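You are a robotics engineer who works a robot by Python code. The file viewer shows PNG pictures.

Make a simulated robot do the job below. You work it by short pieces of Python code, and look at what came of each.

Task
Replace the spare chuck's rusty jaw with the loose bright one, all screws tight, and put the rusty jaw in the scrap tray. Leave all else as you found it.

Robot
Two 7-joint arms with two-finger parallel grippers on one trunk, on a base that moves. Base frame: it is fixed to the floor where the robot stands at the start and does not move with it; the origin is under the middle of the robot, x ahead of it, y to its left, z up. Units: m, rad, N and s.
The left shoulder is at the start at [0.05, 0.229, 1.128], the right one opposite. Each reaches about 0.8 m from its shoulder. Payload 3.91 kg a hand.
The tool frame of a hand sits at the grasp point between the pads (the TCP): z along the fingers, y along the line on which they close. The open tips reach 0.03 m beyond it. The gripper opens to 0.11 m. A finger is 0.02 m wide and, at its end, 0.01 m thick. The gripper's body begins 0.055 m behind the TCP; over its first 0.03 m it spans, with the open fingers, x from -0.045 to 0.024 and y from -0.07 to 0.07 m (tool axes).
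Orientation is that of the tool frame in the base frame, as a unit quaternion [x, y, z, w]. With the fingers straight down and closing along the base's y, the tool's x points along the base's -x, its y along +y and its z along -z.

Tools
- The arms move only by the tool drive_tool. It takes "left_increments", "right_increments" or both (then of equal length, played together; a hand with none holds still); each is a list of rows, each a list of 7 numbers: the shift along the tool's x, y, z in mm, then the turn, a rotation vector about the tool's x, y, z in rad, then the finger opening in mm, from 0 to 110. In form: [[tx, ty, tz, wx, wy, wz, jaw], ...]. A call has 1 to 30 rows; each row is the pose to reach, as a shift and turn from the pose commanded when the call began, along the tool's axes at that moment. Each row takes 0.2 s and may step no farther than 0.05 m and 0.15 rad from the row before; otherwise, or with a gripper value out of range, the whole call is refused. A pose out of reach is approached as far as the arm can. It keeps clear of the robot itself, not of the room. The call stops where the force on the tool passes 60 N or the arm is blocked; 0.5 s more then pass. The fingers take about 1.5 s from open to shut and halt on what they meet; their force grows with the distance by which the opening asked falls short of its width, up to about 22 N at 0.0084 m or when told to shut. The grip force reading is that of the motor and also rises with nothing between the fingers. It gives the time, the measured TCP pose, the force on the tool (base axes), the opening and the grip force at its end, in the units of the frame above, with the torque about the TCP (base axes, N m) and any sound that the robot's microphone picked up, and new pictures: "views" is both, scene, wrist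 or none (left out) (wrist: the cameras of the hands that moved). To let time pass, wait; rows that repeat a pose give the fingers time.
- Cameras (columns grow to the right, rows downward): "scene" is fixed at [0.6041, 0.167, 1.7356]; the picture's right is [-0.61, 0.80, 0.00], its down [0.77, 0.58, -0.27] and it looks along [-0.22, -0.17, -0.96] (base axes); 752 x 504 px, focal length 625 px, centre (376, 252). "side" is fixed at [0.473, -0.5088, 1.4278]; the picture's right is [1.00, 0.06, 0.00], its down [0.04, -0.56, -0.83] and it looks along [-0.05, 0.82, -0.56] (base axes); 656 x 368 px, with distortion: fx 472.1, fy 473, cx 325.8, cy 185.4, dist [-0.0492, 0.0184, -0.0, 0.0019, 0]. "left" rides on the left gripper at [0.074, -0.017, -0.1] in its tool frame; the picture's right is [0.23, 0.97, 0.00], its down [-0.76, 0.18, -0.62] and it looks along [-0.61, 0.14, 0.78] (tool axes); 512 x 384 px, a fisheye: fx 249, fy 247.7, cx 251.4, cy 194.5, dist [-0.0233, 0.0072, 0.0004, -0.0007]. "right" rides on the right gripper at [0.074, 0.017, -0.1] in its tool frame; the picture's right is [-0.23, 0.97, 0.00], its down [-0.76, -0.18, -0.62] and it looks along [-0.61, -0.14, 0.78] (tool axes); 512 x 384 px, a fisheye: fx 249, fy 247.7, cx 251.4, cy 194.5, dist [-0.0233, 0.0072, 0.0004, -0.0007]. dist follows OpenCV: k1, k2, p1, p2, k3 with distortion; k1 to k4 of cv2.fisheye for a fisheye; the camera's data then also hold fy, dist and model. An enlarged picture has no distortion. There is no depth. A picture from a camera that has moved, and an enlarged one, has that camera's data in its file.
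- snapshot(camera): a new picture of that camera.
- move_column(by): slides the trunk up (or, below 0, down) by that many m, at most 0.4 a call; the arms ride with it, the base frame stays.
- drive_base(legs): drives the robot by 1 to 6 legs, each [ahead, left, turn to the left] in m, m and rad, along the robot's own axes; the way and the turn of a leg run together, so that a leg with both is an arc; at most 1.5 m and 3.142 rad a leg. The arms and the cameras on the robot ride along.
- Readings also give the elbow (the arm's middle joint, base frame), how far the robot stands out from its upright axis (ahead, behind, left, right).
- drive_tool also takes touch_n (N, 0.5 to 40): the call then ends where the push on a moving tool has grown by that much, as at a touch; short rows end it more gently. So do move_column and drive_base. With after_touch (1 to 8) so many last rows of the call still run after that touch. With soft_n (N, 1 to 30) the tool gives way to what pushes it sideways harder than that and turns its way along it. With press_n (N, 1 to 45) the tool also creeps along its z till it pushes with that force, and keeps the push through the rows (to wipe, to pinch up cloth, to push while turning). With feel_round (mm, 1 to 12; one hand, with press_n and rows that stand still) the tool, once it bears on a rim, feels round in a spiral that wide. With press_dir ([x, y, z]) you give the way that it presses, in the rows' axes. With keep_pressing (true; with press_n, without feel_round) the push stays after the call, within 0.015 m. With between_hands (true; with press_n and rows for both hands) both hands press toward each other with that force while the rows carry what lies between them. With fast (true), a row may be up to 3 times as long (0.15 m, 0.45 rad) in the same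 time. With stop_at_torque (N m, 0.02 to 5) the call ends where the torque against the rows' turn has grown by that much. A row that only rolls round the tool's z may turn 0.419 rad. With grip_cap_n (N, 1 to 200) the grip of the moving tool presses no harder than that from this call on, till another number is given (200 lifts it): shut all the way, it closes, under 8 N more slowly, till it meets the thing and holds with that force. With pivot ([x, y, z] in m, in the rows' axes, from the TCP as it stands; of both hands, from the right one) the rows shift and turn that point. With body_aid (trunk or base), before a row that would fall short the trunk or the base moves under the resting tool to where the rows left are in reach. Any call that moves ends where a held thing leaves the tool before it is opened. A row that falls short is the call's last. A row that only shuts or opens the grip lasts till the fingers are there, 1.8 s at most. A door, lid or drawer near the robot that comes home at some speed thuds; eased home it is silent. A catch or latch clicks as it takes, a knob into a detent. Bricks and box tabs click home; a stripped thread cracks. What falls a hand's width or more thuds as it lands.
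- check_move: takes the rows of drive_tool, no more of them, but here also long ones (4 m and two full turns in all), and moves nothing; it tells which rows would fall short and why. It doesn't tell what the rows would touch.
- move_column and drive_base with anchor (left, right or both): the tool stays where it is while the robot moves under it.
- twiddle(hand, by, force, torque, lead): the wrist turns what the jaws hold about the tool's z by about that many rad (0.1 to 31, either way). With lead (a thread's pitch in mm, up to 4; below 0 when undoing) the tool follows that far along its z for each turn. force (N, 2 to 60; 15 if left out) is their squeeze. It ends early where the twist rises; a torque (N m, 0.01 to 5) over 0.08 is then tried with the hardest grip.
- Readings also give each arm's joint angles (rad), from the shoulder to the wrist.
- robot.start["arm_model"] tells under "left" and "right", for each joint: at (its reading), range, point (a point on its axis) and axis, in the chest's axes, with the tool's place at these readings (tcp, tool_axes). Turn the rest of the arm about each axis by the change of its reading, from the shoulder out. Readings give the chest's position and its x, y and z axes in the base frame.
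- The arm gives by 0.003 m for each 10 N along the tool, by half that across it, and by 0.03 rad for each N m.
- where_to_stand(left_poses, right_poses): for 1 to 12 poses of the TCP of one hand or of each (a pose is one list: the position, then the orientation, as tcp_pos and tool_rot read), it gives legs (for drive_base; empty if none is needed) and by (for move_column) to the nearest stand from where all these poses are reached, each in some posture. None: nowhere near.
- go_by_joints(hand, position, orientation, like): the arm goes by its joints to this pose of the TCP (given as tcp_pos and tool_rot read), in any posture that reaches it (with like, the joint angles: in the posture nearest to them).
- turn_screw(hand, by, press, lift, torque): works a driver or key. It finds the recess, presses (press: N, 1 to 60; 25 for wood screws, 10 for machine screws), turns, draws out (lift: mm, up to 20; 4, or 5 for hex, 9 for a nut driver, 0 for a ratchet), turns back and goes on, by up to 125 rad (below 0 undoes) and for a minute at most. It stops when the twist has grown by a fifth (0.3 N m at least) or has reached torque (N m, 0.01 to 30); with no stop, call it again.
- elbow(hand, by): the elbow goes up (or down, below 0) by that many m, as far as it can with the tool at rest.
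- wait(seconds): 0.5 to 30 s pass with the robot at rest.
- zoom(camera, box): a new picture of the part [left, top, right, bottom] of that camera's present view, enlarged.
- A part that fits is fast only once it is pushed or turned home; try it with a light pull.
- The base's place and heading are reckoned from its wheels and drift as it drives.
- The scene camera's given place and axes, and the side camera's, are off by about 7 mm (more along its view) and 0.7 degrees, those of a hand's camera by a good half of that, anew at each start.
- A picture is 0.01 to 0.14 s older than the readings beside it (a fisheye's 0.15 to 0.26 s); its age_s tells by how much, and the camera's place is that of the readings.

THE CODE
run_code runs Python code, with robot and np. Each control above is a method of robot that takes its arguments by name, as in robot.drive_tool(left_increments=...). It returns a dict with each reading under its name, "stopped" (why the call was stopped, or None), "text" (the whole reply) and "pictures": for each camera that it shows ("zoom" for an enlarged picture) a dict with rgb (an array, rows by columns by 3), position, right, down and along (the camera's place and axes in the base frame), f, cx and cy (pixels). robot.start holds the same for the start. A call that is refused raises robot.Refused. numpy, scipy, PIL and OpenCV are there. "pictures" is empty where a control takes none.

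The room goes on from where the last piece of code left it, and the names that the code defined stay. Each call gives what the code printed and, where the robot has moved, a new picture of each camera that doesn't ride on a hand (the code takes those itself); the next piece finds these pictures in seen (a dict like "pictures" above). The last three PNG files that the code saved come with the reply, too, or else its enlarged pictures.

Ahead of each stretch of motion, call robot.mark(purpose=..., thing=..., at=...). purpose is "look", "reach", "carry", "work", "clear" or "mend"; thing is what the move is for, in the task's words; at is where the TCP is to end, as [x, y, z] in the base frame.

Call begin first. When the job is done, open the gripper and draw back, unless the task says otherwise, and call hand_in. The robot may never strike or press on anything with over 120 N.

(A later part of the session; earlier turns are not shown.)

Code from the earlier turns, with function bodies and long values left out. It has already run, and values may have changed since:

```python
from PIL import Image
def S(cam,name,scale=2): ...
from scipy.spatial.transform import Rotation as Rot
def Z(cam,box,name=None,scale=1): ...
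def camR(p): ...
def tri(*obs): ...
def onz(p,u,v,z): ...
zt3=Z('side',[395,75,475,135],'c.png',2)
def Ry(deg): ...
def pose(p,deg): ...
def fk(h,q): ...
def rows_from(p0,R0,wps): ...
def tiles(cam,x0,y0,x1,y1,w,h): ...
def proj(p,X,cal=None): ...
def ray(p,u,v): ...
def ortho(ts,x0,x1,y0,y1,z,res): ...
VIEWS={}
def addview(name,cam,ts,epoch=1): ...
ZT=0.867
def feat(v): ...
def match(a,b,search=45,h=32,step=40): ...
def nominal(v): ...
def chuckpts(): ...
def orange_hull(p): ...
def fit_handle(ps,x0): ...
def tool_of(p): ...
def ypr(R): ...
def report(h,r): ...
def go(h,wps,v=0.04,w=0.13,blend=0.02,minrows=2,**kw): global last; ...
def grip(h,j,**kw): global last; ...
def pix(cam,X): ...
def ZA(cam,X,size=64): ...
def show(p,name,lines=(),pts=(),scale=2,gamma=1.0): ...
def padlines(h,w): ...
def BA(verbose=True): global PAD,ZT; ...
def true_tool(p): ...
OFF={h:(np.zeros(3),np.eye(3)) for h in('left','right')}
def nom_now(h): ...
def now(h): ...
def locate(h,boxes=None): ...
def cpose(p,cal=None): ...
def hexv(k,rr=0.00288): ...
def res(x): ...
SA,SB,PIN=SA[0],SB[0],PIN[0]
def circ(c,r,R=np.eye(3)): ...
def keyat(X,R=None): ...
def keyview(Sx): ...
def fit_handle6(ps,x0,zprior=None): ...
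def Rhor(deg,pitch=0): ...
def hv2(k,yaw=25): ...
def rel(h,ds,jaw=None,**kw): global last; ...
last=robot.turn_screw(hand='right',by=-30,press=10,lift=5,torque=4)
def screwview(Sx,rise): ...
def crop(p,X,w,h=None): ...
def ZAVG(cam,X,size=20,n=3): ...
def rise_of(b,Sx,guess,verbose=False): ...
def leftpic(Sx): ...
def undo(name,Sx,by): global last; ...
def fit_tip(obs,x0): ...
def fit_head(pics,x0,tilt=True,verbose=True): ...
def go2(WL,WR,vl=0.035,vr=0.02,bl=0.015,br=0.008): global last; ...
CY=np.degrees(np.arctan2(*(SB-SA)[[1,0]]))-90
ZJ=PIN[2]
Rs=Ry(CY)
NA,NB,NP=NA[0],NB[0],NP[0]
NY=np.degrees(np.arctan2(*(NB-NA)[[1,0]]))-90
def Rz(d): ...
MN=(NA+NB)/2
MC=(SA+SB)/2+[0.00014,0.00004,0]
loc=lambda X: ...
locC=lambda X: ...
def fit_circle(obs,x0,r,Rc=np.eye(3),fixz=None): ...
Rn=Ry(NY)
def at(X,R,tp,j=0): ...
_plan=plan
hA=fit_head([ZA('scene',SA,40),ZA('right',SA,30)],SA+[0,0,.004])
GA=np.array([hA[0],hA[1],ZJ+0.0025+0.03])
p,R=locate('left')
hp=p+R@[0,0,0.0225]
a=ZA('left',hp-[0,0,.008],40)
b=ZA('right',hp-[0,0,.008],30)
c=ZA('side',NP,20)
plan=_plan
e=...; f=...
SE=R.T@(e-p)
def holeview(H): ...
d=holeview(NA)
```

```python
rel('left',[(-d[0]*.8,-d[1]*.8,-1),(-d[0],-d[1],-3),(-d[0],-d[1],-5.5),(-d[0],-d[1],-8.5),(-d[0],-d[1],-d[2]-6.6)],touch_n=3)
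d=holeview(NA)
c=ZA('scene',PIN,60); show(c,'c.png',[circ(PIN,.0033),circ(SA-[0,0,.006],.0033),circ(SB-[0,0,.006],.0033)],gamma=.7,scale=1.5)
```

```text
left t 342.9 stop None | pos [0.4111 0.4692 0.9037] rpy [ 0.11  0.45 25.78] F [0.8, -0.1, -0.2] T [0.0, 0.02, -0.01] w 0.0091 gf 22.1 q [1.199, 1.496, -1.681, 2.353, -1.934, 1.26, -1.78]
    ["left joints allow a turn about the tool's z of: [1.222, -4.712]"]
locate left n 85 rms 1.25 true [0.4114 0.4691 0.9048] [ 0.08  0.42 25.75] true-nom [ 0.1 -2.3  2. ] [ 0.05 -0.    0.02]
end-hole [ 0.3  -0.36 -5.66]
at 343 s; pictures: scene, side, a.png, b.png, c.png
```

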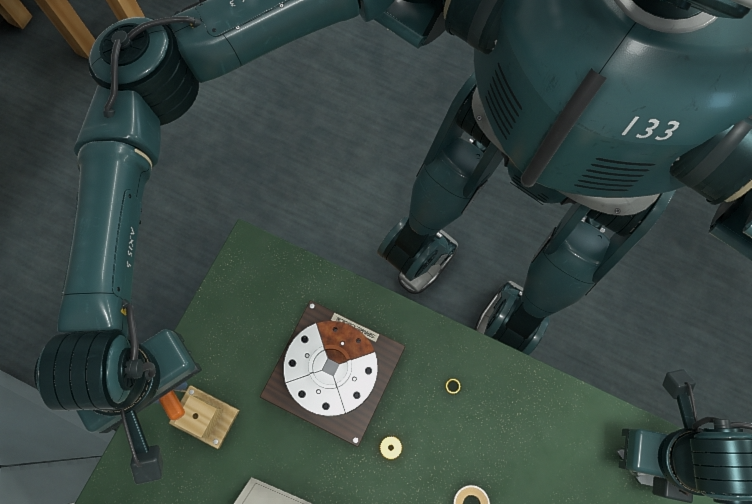

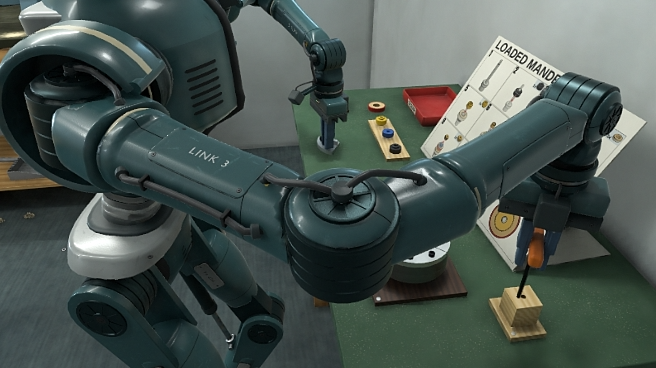

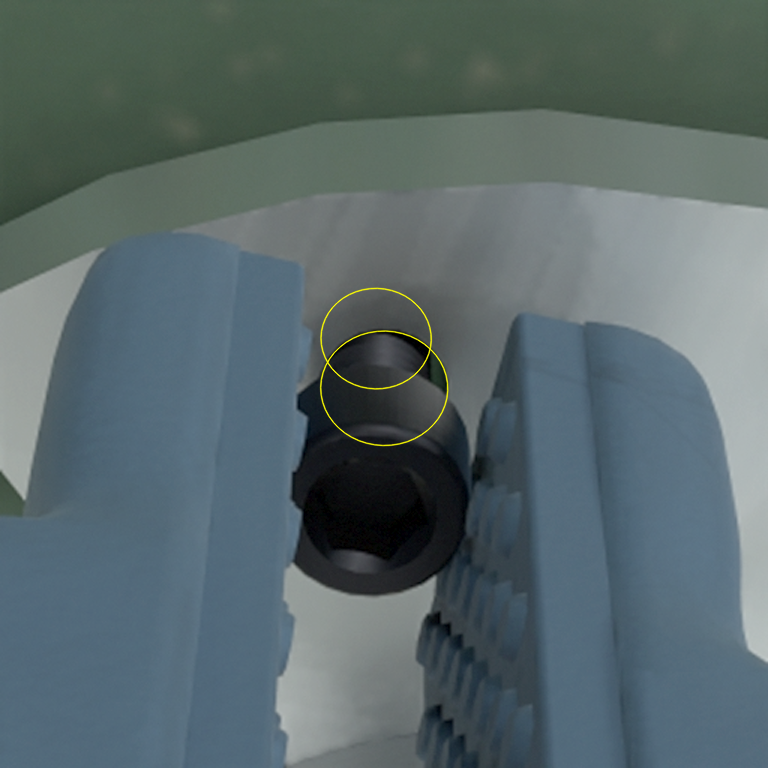

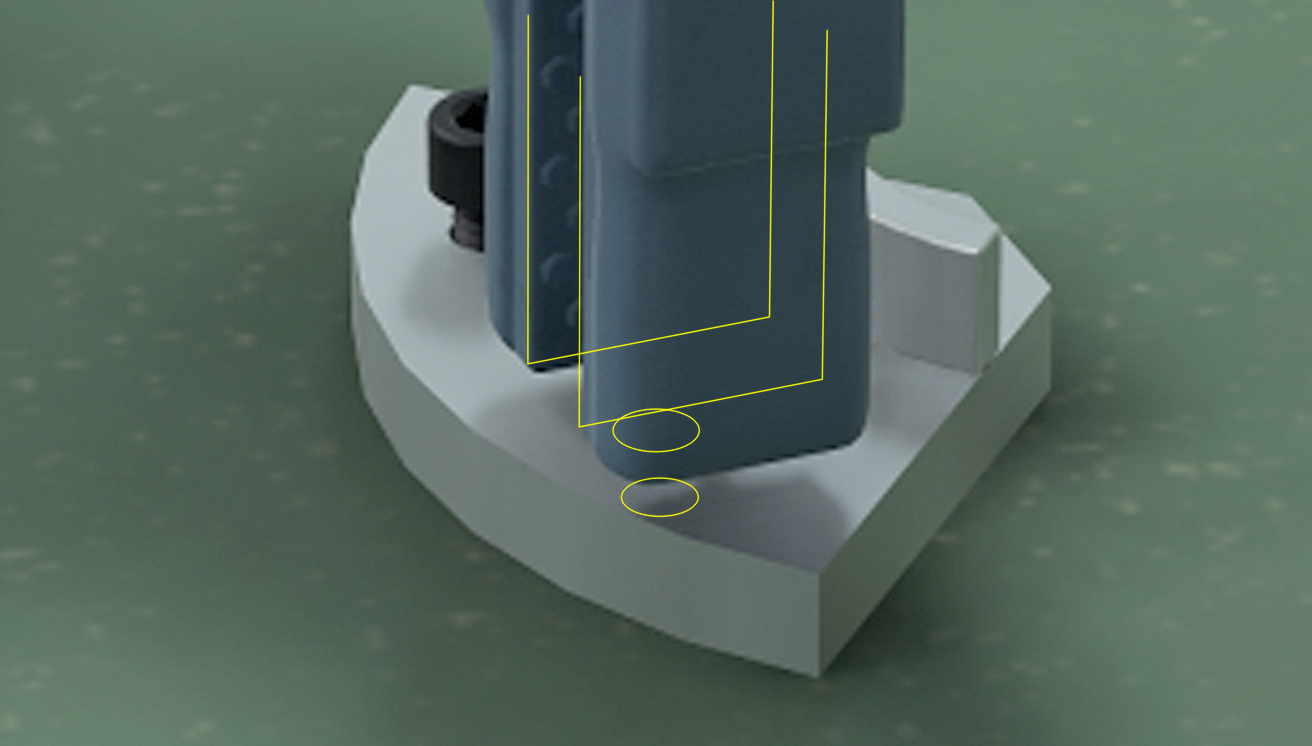

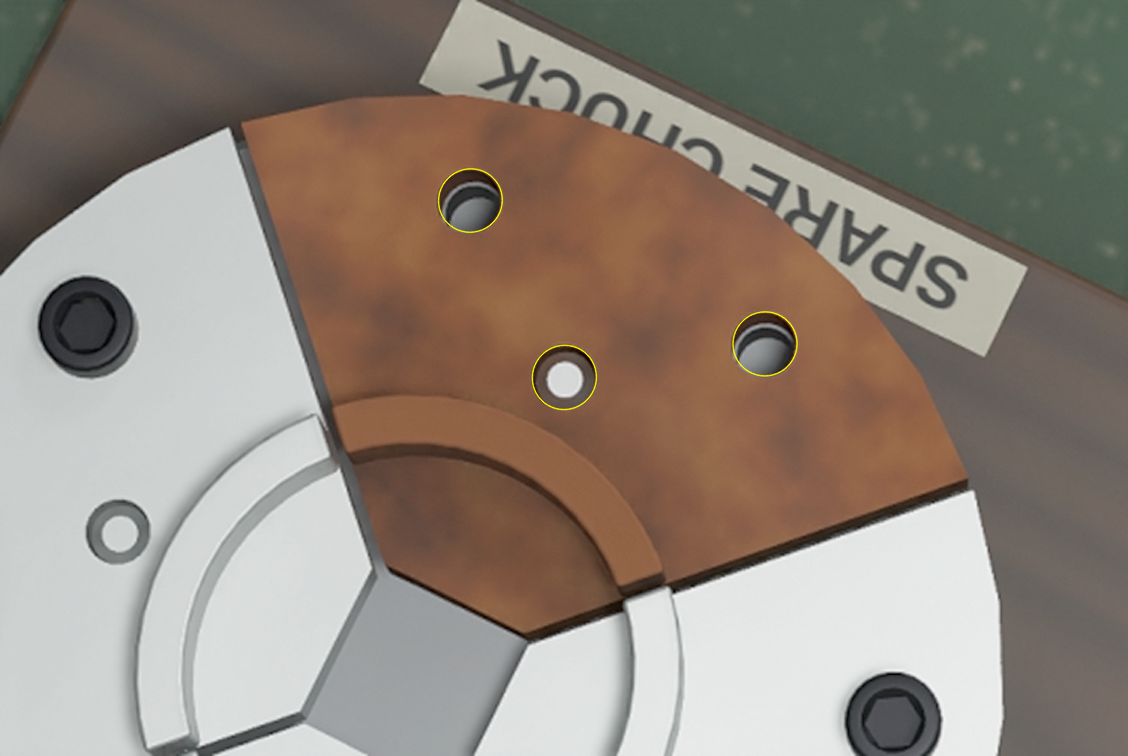

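```python
robot.mark(purpose='clear',thing='first screw',at=list(map(float,NA+[0,0,0.07])))
grip('left',17); p,R=locate('left')
JG=np.array([0.0217,0,0.0315]); GJ=MC+Rz(CY)@JG; Rj=Ry(CY+90)
robot.mark(purpose='reach',thing='rusty jaw',at=list(map(float,GJ)))
go('left',[(p+[0,0,0.035],R,17),(GJ+[-0.008,0.03,0.04],Rj,18),(GJ+[0,0,0.017],Rj,18)],v=0.04,blend=0.008)
robot.wait(seconds=0.5); p,R=locate('left')
go('left',[(GJ,Rj,15)],v=0.012,touch_n=5)
p,R=locate('left'); print('tcp in jaw frame',locC(p))
a=ZA('left',GJ-[0,0,.03],110); show(a,'a.png',gamma=.7,scale=1.5)
locate('right'); b=ZA('right',PIN,70); show(b,'b.png',gamma=.7,scale=1.5)
```

```text
left t 343.5 stop None | pos [0.4115 0.4692 0.9048] rpy [ 0.08  0.42 25.76] F [-0.2, 0.4, 0.2] T [-0.03, 0.04, 0.01] w 0.0169 gf 0.0 q [1.199, 1.496, -1.681, 2.353, -1.934, 1.26, -1.78]
    ["left joints allow a turn about the tool's z of: [1.222, -4.712]"]
locate left n 100 rms 0.97 true [0.4115 0.4691 0.9037] [ 0.08  0.4  25.76] true-nom [ 0.1 -2.4  0.9] [ 0.05 -0.03  0.02]
left t 347.0 stop None | pos [0.5479 0.0748 0.9768] rpy [  0.08  -0.28 101.74] F [-0.1, 0.0, 0.8] T [-0.03, 0.01, 0.02] w 0.0169 gf 0.0 q [1.421, 0.052, -1.538, 1.508, -1.717, 1.588, 0.084]
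    ["left joints allow a turn about the tool's z of: [2.967, -2.967]"]
locate left n 147 rms 0.45 true [0.5498 0.0769 0.9768] [  0.22  -0.15 101.7 ] true-nom [ 1.7 -0.7  1. ] [ 0.15  0.02 -0.02]
left t 348.7 stop None | pos [0.5497 0.0772 0.9618] rpy [ -0.36   0.16 101.68] F [0.2, 0.0, 0.3] T [-0.01, -0.04, 0.01] w 0.0169 gf 0.1 q [1.398, 0.054, -1.562, 1.513, -1.751, 1.559, 0.091]
    ["left joints allow a turn about the tool's z of: [2.967, -3.142]"]
locate left n 132 rms 0.52 true [0.5481 0.0762 0.9627] [ -0.45   0.07 101.67] true-nom [ 0.2 -1.8  2. ] [ 0.06 -0.08 -0.02]
tcp in jaw frame [21.87 -0.19 33.43]
locate right n 224 rms 0.5 true [ 0.7057 -0.0439  1.0287] [  -0.06   -0.05 -108.09] true-nom [-0.9  0.6 -0.8] [ 0.04 -0.14 -0.13]
at 349 s; pictures: scene, side, a.png, b.png
```

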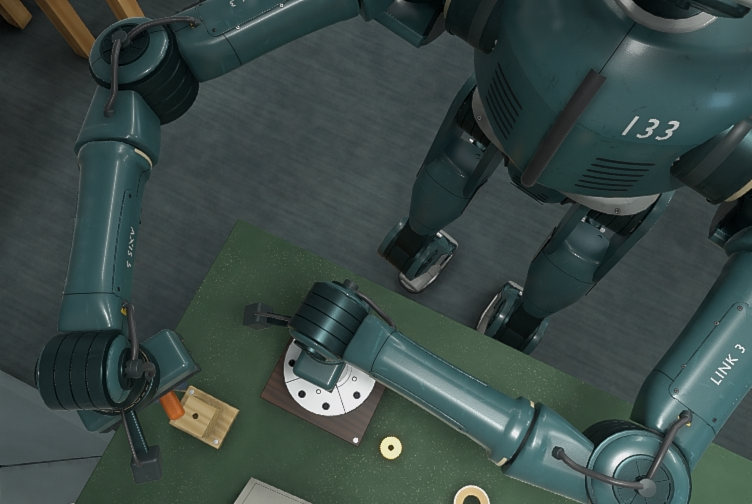

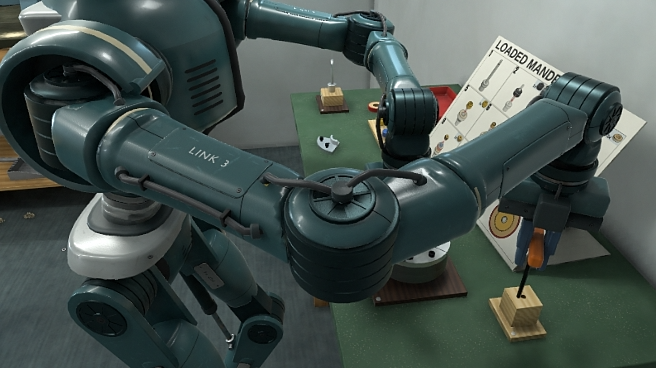

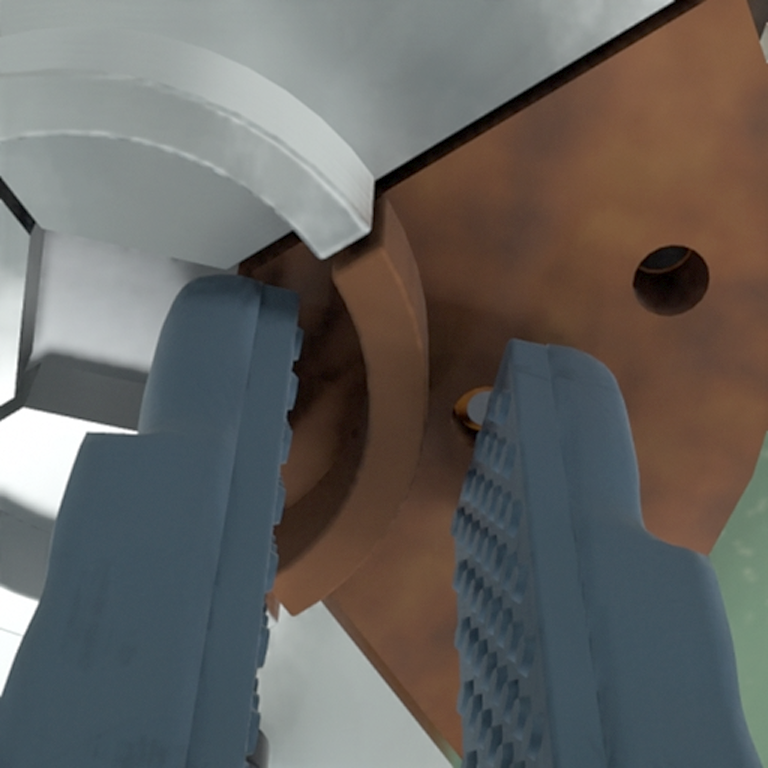

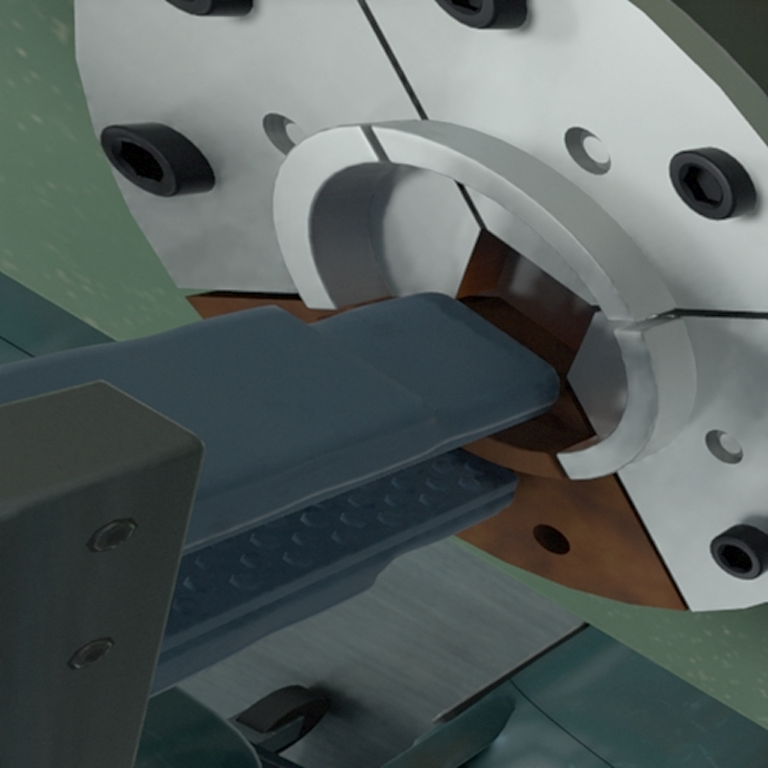

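```python
grip('left',0); p,R=locate('left'); print('tcp in jaw frame',locC(p)); RUST=(R.T@(MC-p),R.T@Rz(CY)); PICKJ=(p,R)
robot.mark(purpose='carry',thing='rusty jaw',at=[0.69,0.68,0.905])
rel('left',[(0,0,2),(0,0,5),(0,0,9),(0,0,14),(0,0,19),(0,0,24)],touch_n=12)
p,R=locate('left')
a=ZA('left',p-[0,0,.03],160); show(a,'a.png',gamma=.7,scale=1.5)
Image.fromarray(ortho(VIEWS['L1']['ts'],0.5,0.85,0.4,0.9,ZT+0.035,0.0005)).save('b.png')
print([onz(zt3,u/2,v/2,ZT+0.035) for u,v in((505,528),(258,176),(815,141))],[onz(zt3,u/2,v/2,ZT) for u,v in((492,645),(254,292))])
```

```text
left t 349.2 stop None | pos [0.5483 0.0762 0.9627] rpy [ -0.41   0.06 101.67] F [0.0, 0.5, 0.3] T [-0.01, 0.03, -0.01] w 0.0077 gf 22.5 q [1.398, 0.054, -1.562, 1.511, -1.751, 1.559, 0.091]
    ["left joints allow a turn about the tool's z of: [2.967, -3.142]"]
locate left n 128 rms 0.51 true [0.5485 0.0762 0.9613] [ -0.43   0.04 101.71] true-nom [ 0.4 -1.7  0.6] [ 0.04 -0.1   0.02]
tcp in jaw frame [22.29 -0.2  31.95]
left t 350.8 stop None | pos [0.5458 0.0755 0.9853] rpy [ -0.42  -0.02 101.68] F [0.9, 0.0, -1.5] T [0.0, -0.02, -0.02] w 0.0074 gf 21.9 q [1.436, 0.054, -1.531, 1.529, -1.716, 1.597, 0.101]
    ["left joints allow a turn about the tool's z of: [2.967, -2.967]"]
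locate left n 154 rms 0.49 true [0.5473 0.0764 0.9826] [ -0.49   0.07 101.73] true-nom [ 1.9 -0.8 -2.2] [-0.03 -0.    0.07]
[array([0.6466, 0.5902, 0.8956]), array([0.6093, 0.772 , 0.8956]), array([0.7407, 0.8005, 0.8956])] [array([0.6496, 0.6066, 0.8606]), array([0.6125, 0.7864, 0.8606])]
at 351 s; pictures: scene, side, a.png, b.png
```

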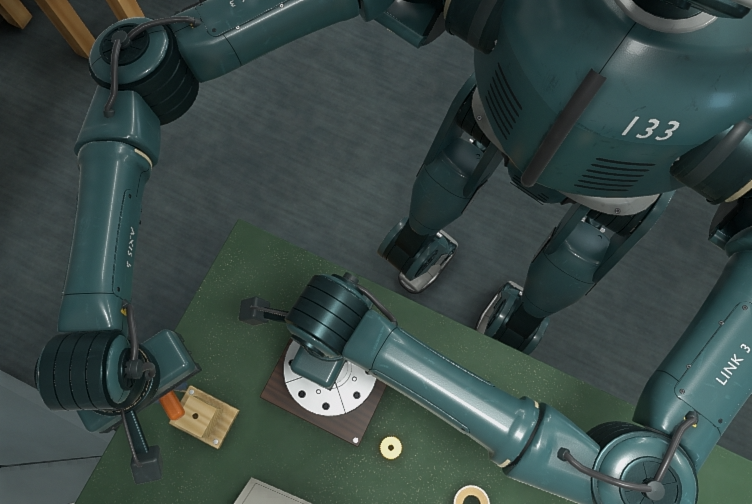

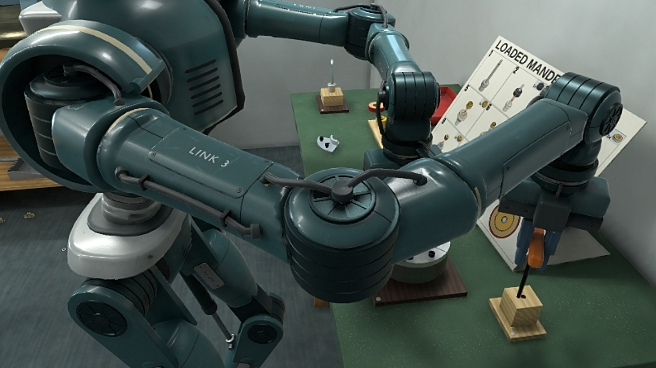

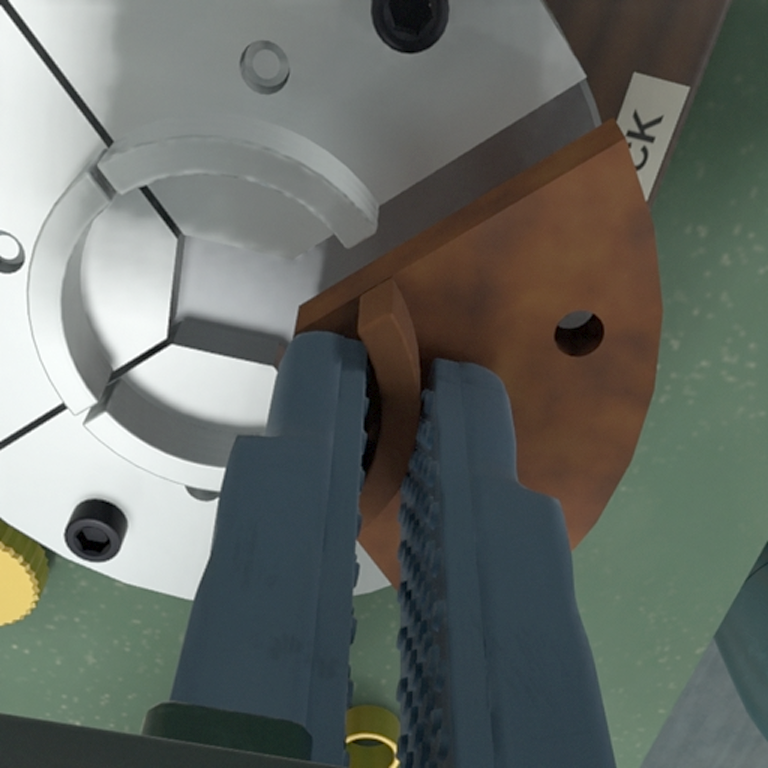

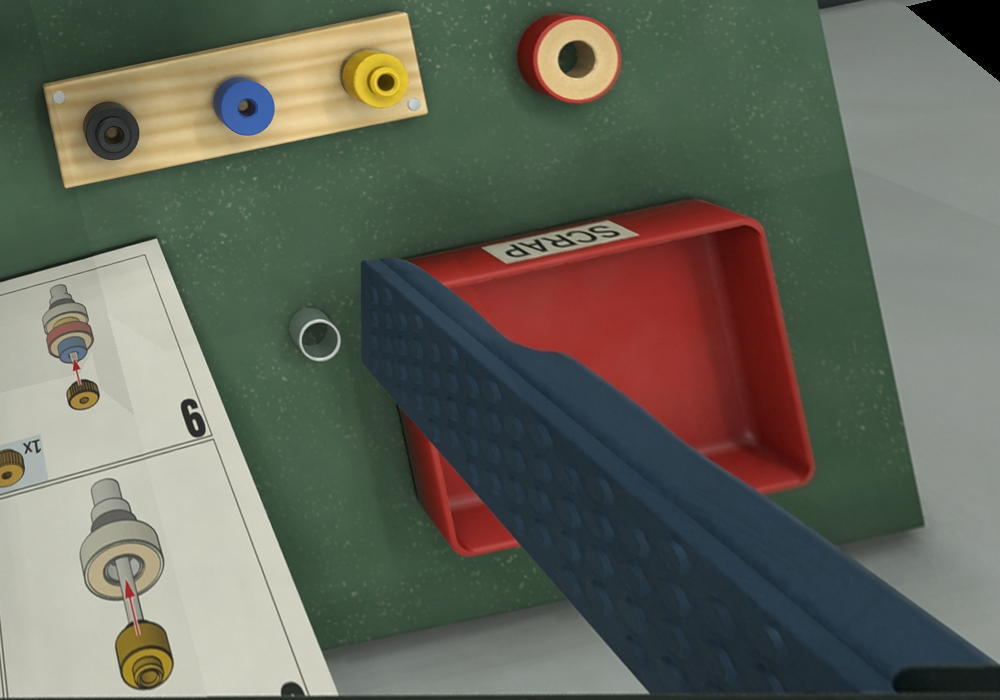

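```python
TR=np.array([0.692,0.682,0.905])
go('left',[([0.515,0.33,0.99],Rj,0),([0.56,0.57,0.985],Rj,0),(TR+[-0.002,-0.002,0.062],Rj,0),(TR+[0,0,0.012],Rj,0)],v=0.032,blend=0.012)
assert last['stopped'] is None
rel('left',[(0,0,-4),(0,0,-8),(0,0,-10),(0,0,-12),(0,0,-14),(0,0,-16)],touch_n=2.5)
p,R=now('left'); a=ZA('left',p-[0,0,.03],260); show(a,'a.png',gamma=.8,scale=1.5)
c=ZA('scene',PIN,60); show(c,'b.png',gamma=.7,scale=1.5)
b=ZA('side',TR,70); show(b,'c.png',gamma=.7,scale=1.5)
```

```text
left t 356.2 stop None | pos [0.6924 0.6816 0.9155] rpy [ -0.05   0.01 101.63] F [0.4, 0.2, -1.7] T [-0.02, -0.02, 0.0] w 0.0073 gf 21.6 q [1.333, 0.805, -1.445, 0.55, -1.618, 1.407, -1.63]
    ["left joints allow a turn about the tool's z of: [1.222, -4.538]"]
left t 358.1 stop stopped in row 6 (left hand): the force on the tool changed by as much as was asked; the commanded pose now lies on the row's line, as far along as the tool got | pos [0.6924 0.6833 0.9028] rpy [  0.09  -0.08 101.72] F [-0.4, -0.6, -1.8] T [-0.03, -0.02, -0.02] w 0.0073 gf 21.8 q [1.312, 0.766, -1.442, 0.476, -1.613, 1.382, -1.667]
    ["left joints allow a turn about the tool's z of: [1.222, -4.538]", "stopped in row 6 (left hand): the force on the tool changed by as much as was asked; the commanded pose now lies on the row's line, as far along as the tool got"]
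at 358 s; pictures: scene, side, a.png, b.png, c.png
```

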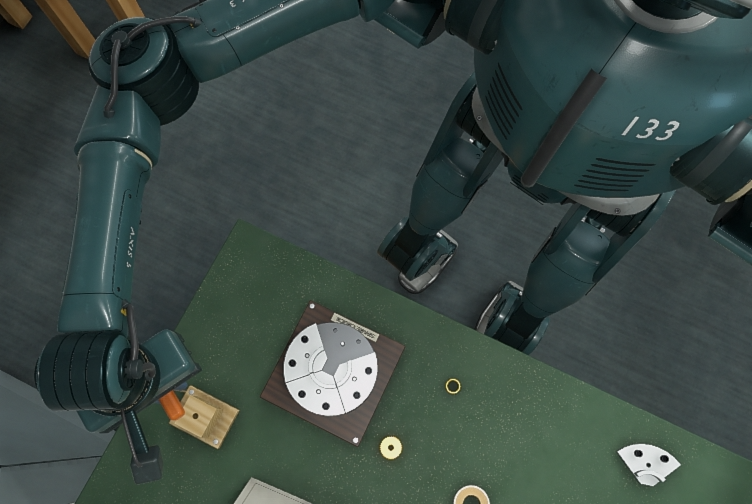

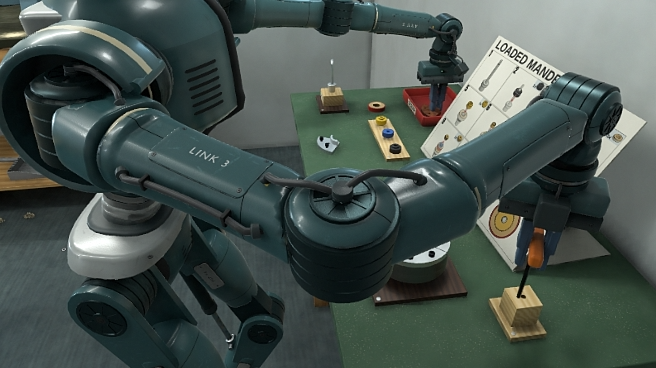

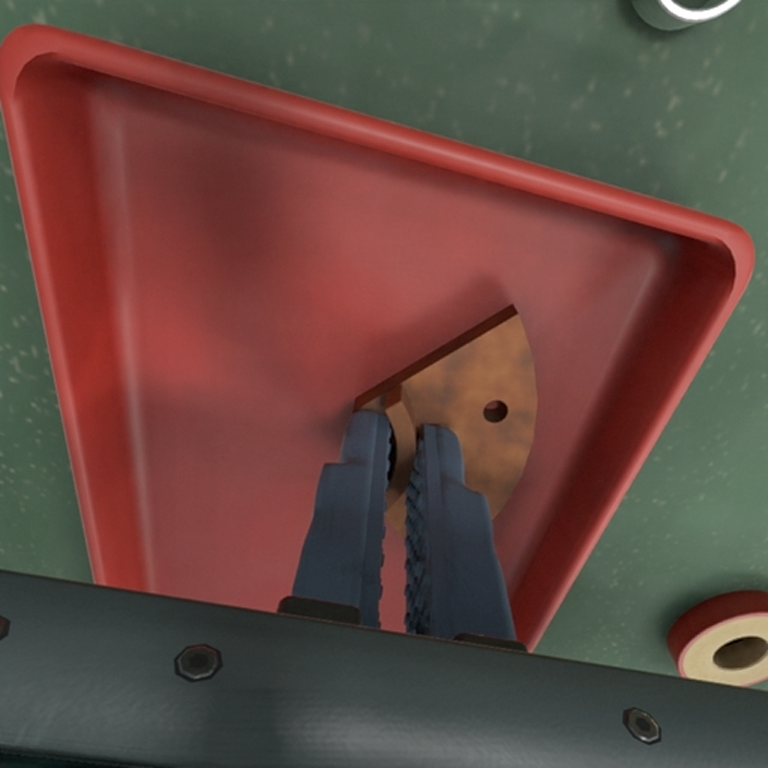

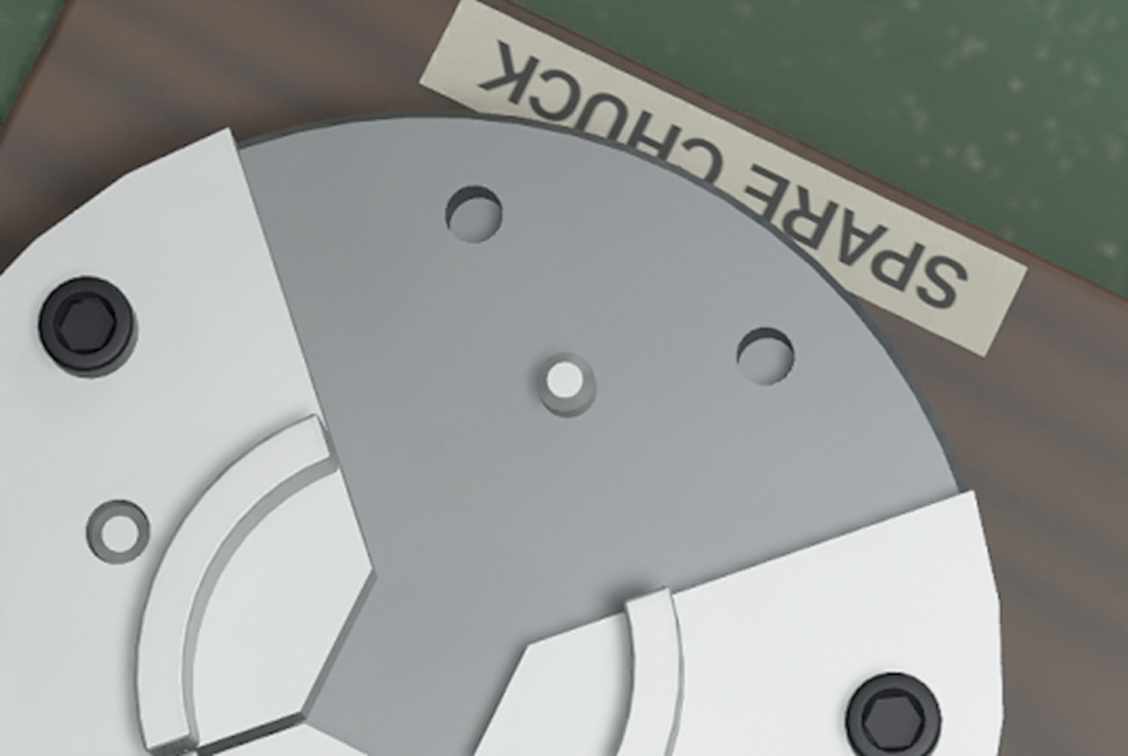

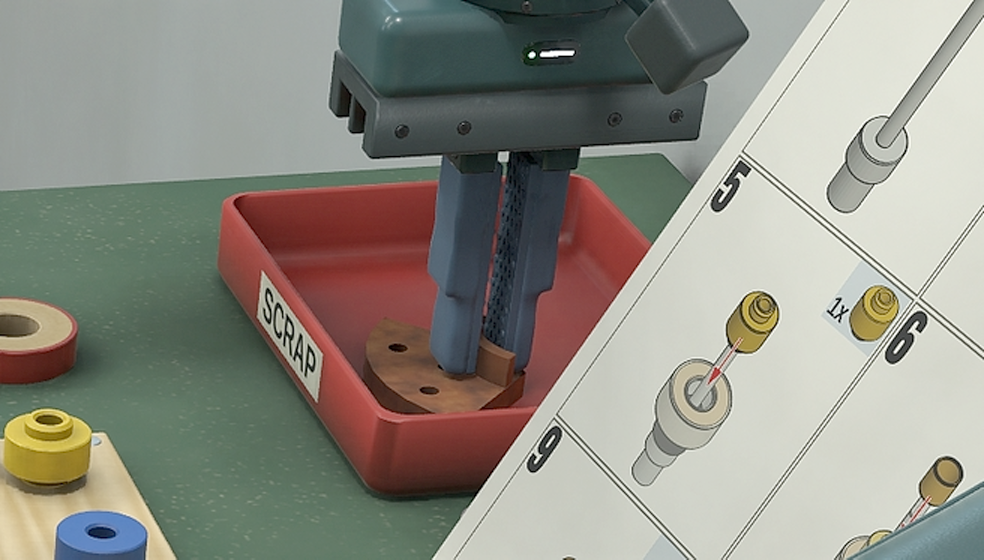

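```python
seat=c
a=ZA('scene',MN,60)
def jawlines(M,Rm):
    T=lambda P:np.array(P)/1000@Rm.T+M
    aa=np.radians(np.linspace(-44.6,44.6,9)); arc=np.c_[45-59.5*np.cos(aa),59.5*np.sin(aa),0*aa]
    out=np.r_[[[37,-8,0]],[[2.95,-41.9,0]],arc[1:-1],[[2.95,41.9,0]],[[37,8,0]],[[37,-8,0]]]
    return [T(out)]+[circ(T(q),.0033,Rm) for q in([12,0,0],[0,17,0],[0,-17,0])]
show(a,'a.png',jawlines(MN,Rz(NY)),scale=1.5)
robot.mark(purpose='clear',thing='rusty jaw',at=list(map(float,TR+[0,0,0.06])))
p,R=grip('left',17)
GN=MN+Rz(NY)@JG; Rnj=Ry(NY+90); OFF['left']=(np.array([0.0002,-0.0018,0.001]),np.eye(3)); p,R=now('left')
robot.mark(purpose='reach',thing='loose bright jaw',at=list(map(float,GN)))
go('left',[(p+[0,0,0.062],R,17),(GN+[0.015,0.01,0.055],Rnj,17),(GN+[0,0,0.018],Rnj,17)],v=0.036,blend=0.01)
robot.wait(seconds=0.5); p,R=locate('left'); print(loc(p))
a=ZA('left',GN-[0,0,.03],150); show(a,'b.png',jawlines(MN,Rz(NY)),gamma=.8,scale=2)
```

```text
left t 358.7 stop None | pos [0.6923 0.6829 0.9028] rpy [  0.1   -0.09 101.76] F [-0.1, -0.3, 0.5] T [-0.02, 0.01, 0.01] w 0.0176 gf 0.1 q [1.311, 0.766, -1.442, 0.48, -1.613, 1.382, -1.663]
    ["left joints allow a turn about the tool's z of: [1.222, -4.538]"]
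left t 361.8 stop None | pos [0.4222 0.4913 0.917 ] rpy [  0.07  -0.12 115.78] F [-0.8, 0.0, 0.0] T [0.05, 0.04, 0.0] w 0.0176 gf 0.0 q [1.115, 1.55, -1.531, 2.309, -1.868, 1.274, -0.319]
    ["left joints allow a turn about the tool's z of: [2.618, -3.316]"]
locate left n 78 rms 0.86 true [0.4227 0.4925 0.9169] [  0.    -0.06 115.75] true-nom [ 0.3 -0.7  0.8] [-0.08  0.03 -0.01]
[21.89 -1.41 47.2 ]
at 362 s; pictures: scene, side, a.png, b.png
```

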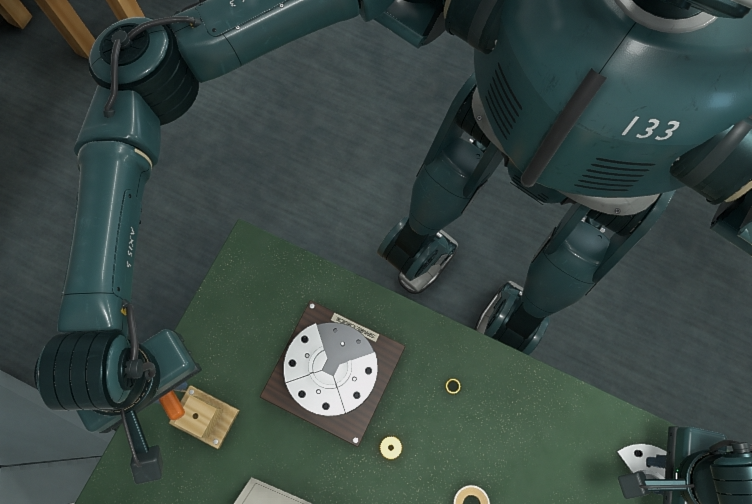

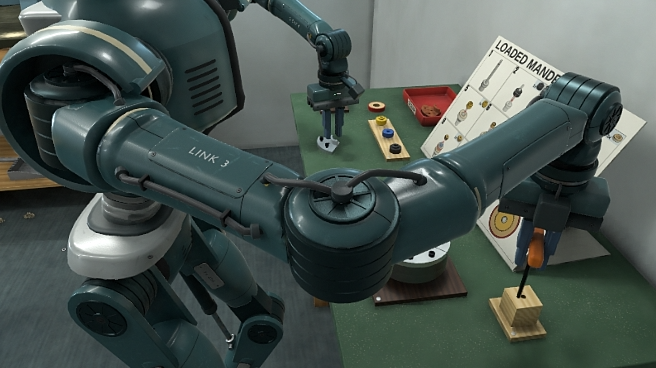

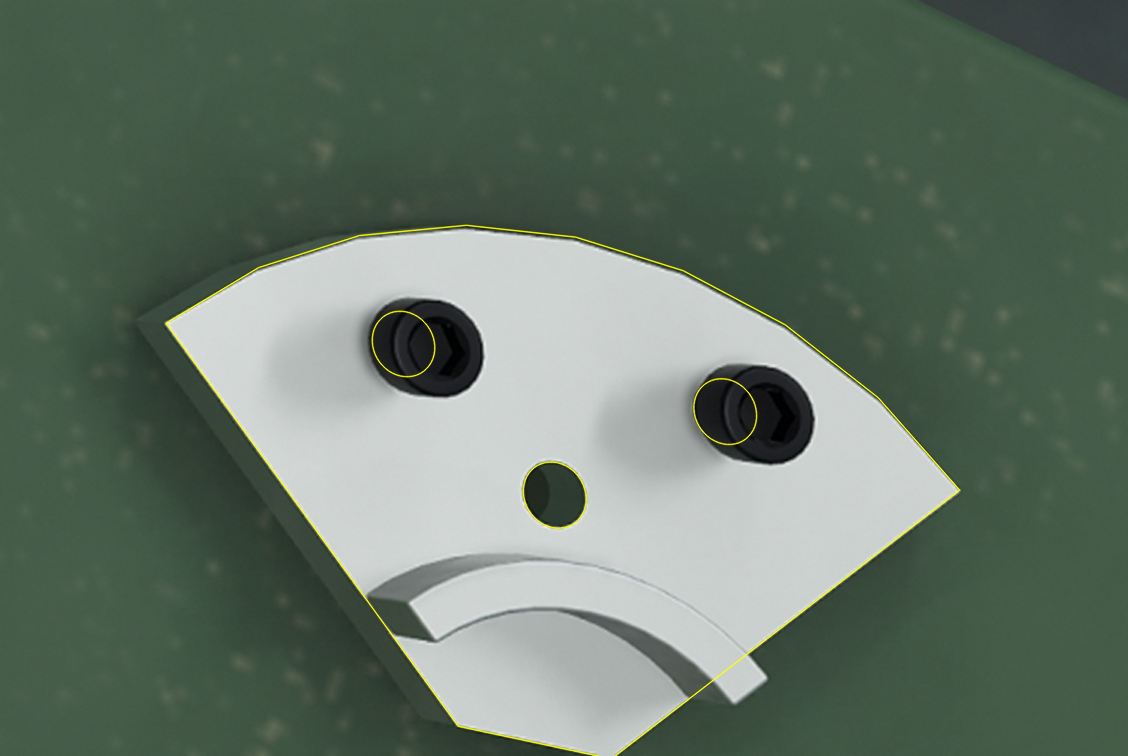

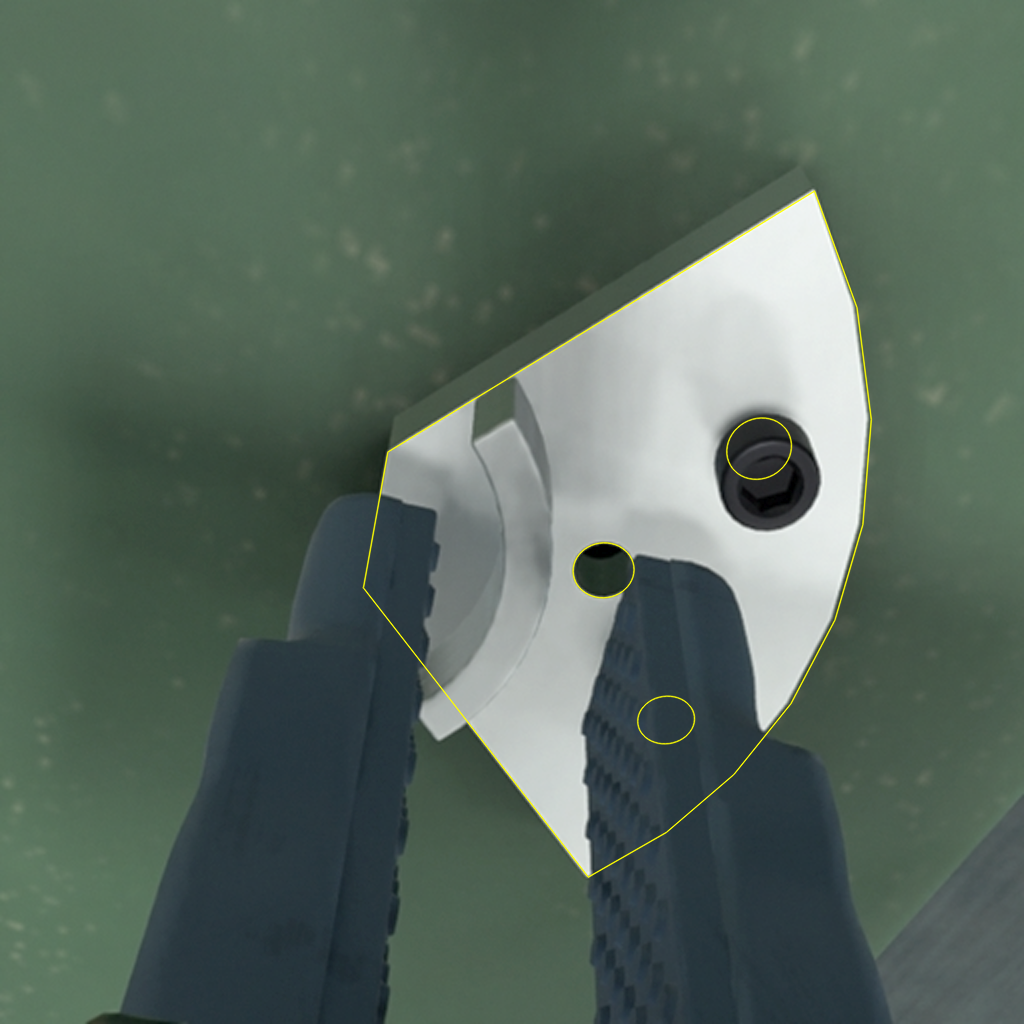

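```python
go('left',[(GN,Rnj,17)],v=0.012,touch_n=5); assert last['stopped'] is None
p,R=locate('left'); print(loc(p)); assert abs(loc(p)[0]-21.7)<1.5 and abs(loc(p)[1])<1.5
grip('left',0); p,R=locate('left'); print('tcp in jaw frame',loc(p))
a=ZA('left',GN-[0,0,.03],150); show(a,'c.png',jawlines(MN,Rz(NY)),gamma=.8,scale=1.5)
JT=(R.T@(MN-p),R.T@Rz(NY))
def jawat(off):
    Rt=Rz(CY)@JT[1].T; return (MC+Rz(CY)@(np.array(off)/1000)-Rt@JT[0],Rt,0)
robot.mark(purpose='carry',thing='bright jaw (onto the spare chuck)',at=list(map(float,jawat([0,0,0])[0])))
go('left',[(p+[0,0,0.03],R,0),jawat([-6,120,36]),jawat([-4,0,34]),jawat([-4,0,12])],v=0.026,blend=0.006)
robot.wait(seconds=0.5); p,R=locate('left'); locate('right')
Mj,Rjw=p+R@JT[0],R@JT[1]; print(locC(Mj),Rot.from_matrix(Rz(CY).T@Rjw).as_euler('xyz',degrees=True))
a=ZA('left',p-[0,0,.03],150); show(a,'a.png',jawlines(Mj,Rjw),gamma=.8,scale=2)
b=ZA('right',Mj,80); show(b,'b.png',jawlines(Mj,Rjw),gamma=.8,scale=2)
```

```text
left t 363.5 stop None | pos [0.4222 0.495  0.9034] rpy [ -0.04  -0.04 115.76] F [-0.5, -0.2, 0.1] T [-0.04, 0.01, 0.02] w 0.0176 gf 0.0 q [1.086, 1.536, -1.55, 2.286, -1.901, 1.237, -0.318]
    ["left joints allow a turn about the tool's z of: [2.618, -3.316]"]
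locate left n 70 rms 0.91 true [0.4219 0.4944 0.9036] [  0.09  -0.13 115.77] true-nom [ 0.1 -1.3  1. ] [ 0.05 -0.06 -0.  ]
[22.    0.64 33.87]
left t 364.4 stop None | pos [0.4219 0.4942 0.9021] rpy [ -0.03  -0.11 116.22] F [1.0, -1.3, -0.5] T [-0.03, 0.0, 0.03] w 0.0077 gf 21.5 q [1.086, 1.536, -1.55, 2.286, -1.901, 1.237, -0.307]
    ["left joints allow a turn about the tool's z of: [2.618, -3.316]"]
locate left n 66 rms 0.76 true [0.4226 0.4941 0.9026] [  0.02  -0.09 116.27] true-nom [ 0.7 -1.4  1.5] [ 0.1  -0.05  0.05]
tcp in jaw frame [22.51  0.08 32.89]
left t 369.1 stop None | pos [0.5426 0.0761 0.9772] rpy [ -0.04   0.11 101.73] F [-0.5, 0.3, -2.3] T [-0.01, -0.01, 0.01] w 0.0076 gf 21.8 q [1.393, 0.054, -1.511, 1.536, -1.754, 1.611, 0.106]
    ["left joints allow a turn about the tool's z of: [2.967, -2.967]"]
locate left n 134 rms 0.53 true [0.5431 0.0753 0.9757] [ -0.07   0.1  101.79] true-nom [ 1.3 -2.3 -0.4] [ 0.05 -0.05  0.11]
locate right n 225 rms 0.51 true [ 0.7058 -0.0439  1.0285] [  -0.07   -0.04 -108.09] true-nom [-0.8  0.5 -0.8] [ 0.04 -0.14 -0.12]
[-5.68 -0.16 13.48] [-0.1926 -0.0904 -0.2246]
at 370 s; pictures: scene, side, c.png, a.png, b.png
```

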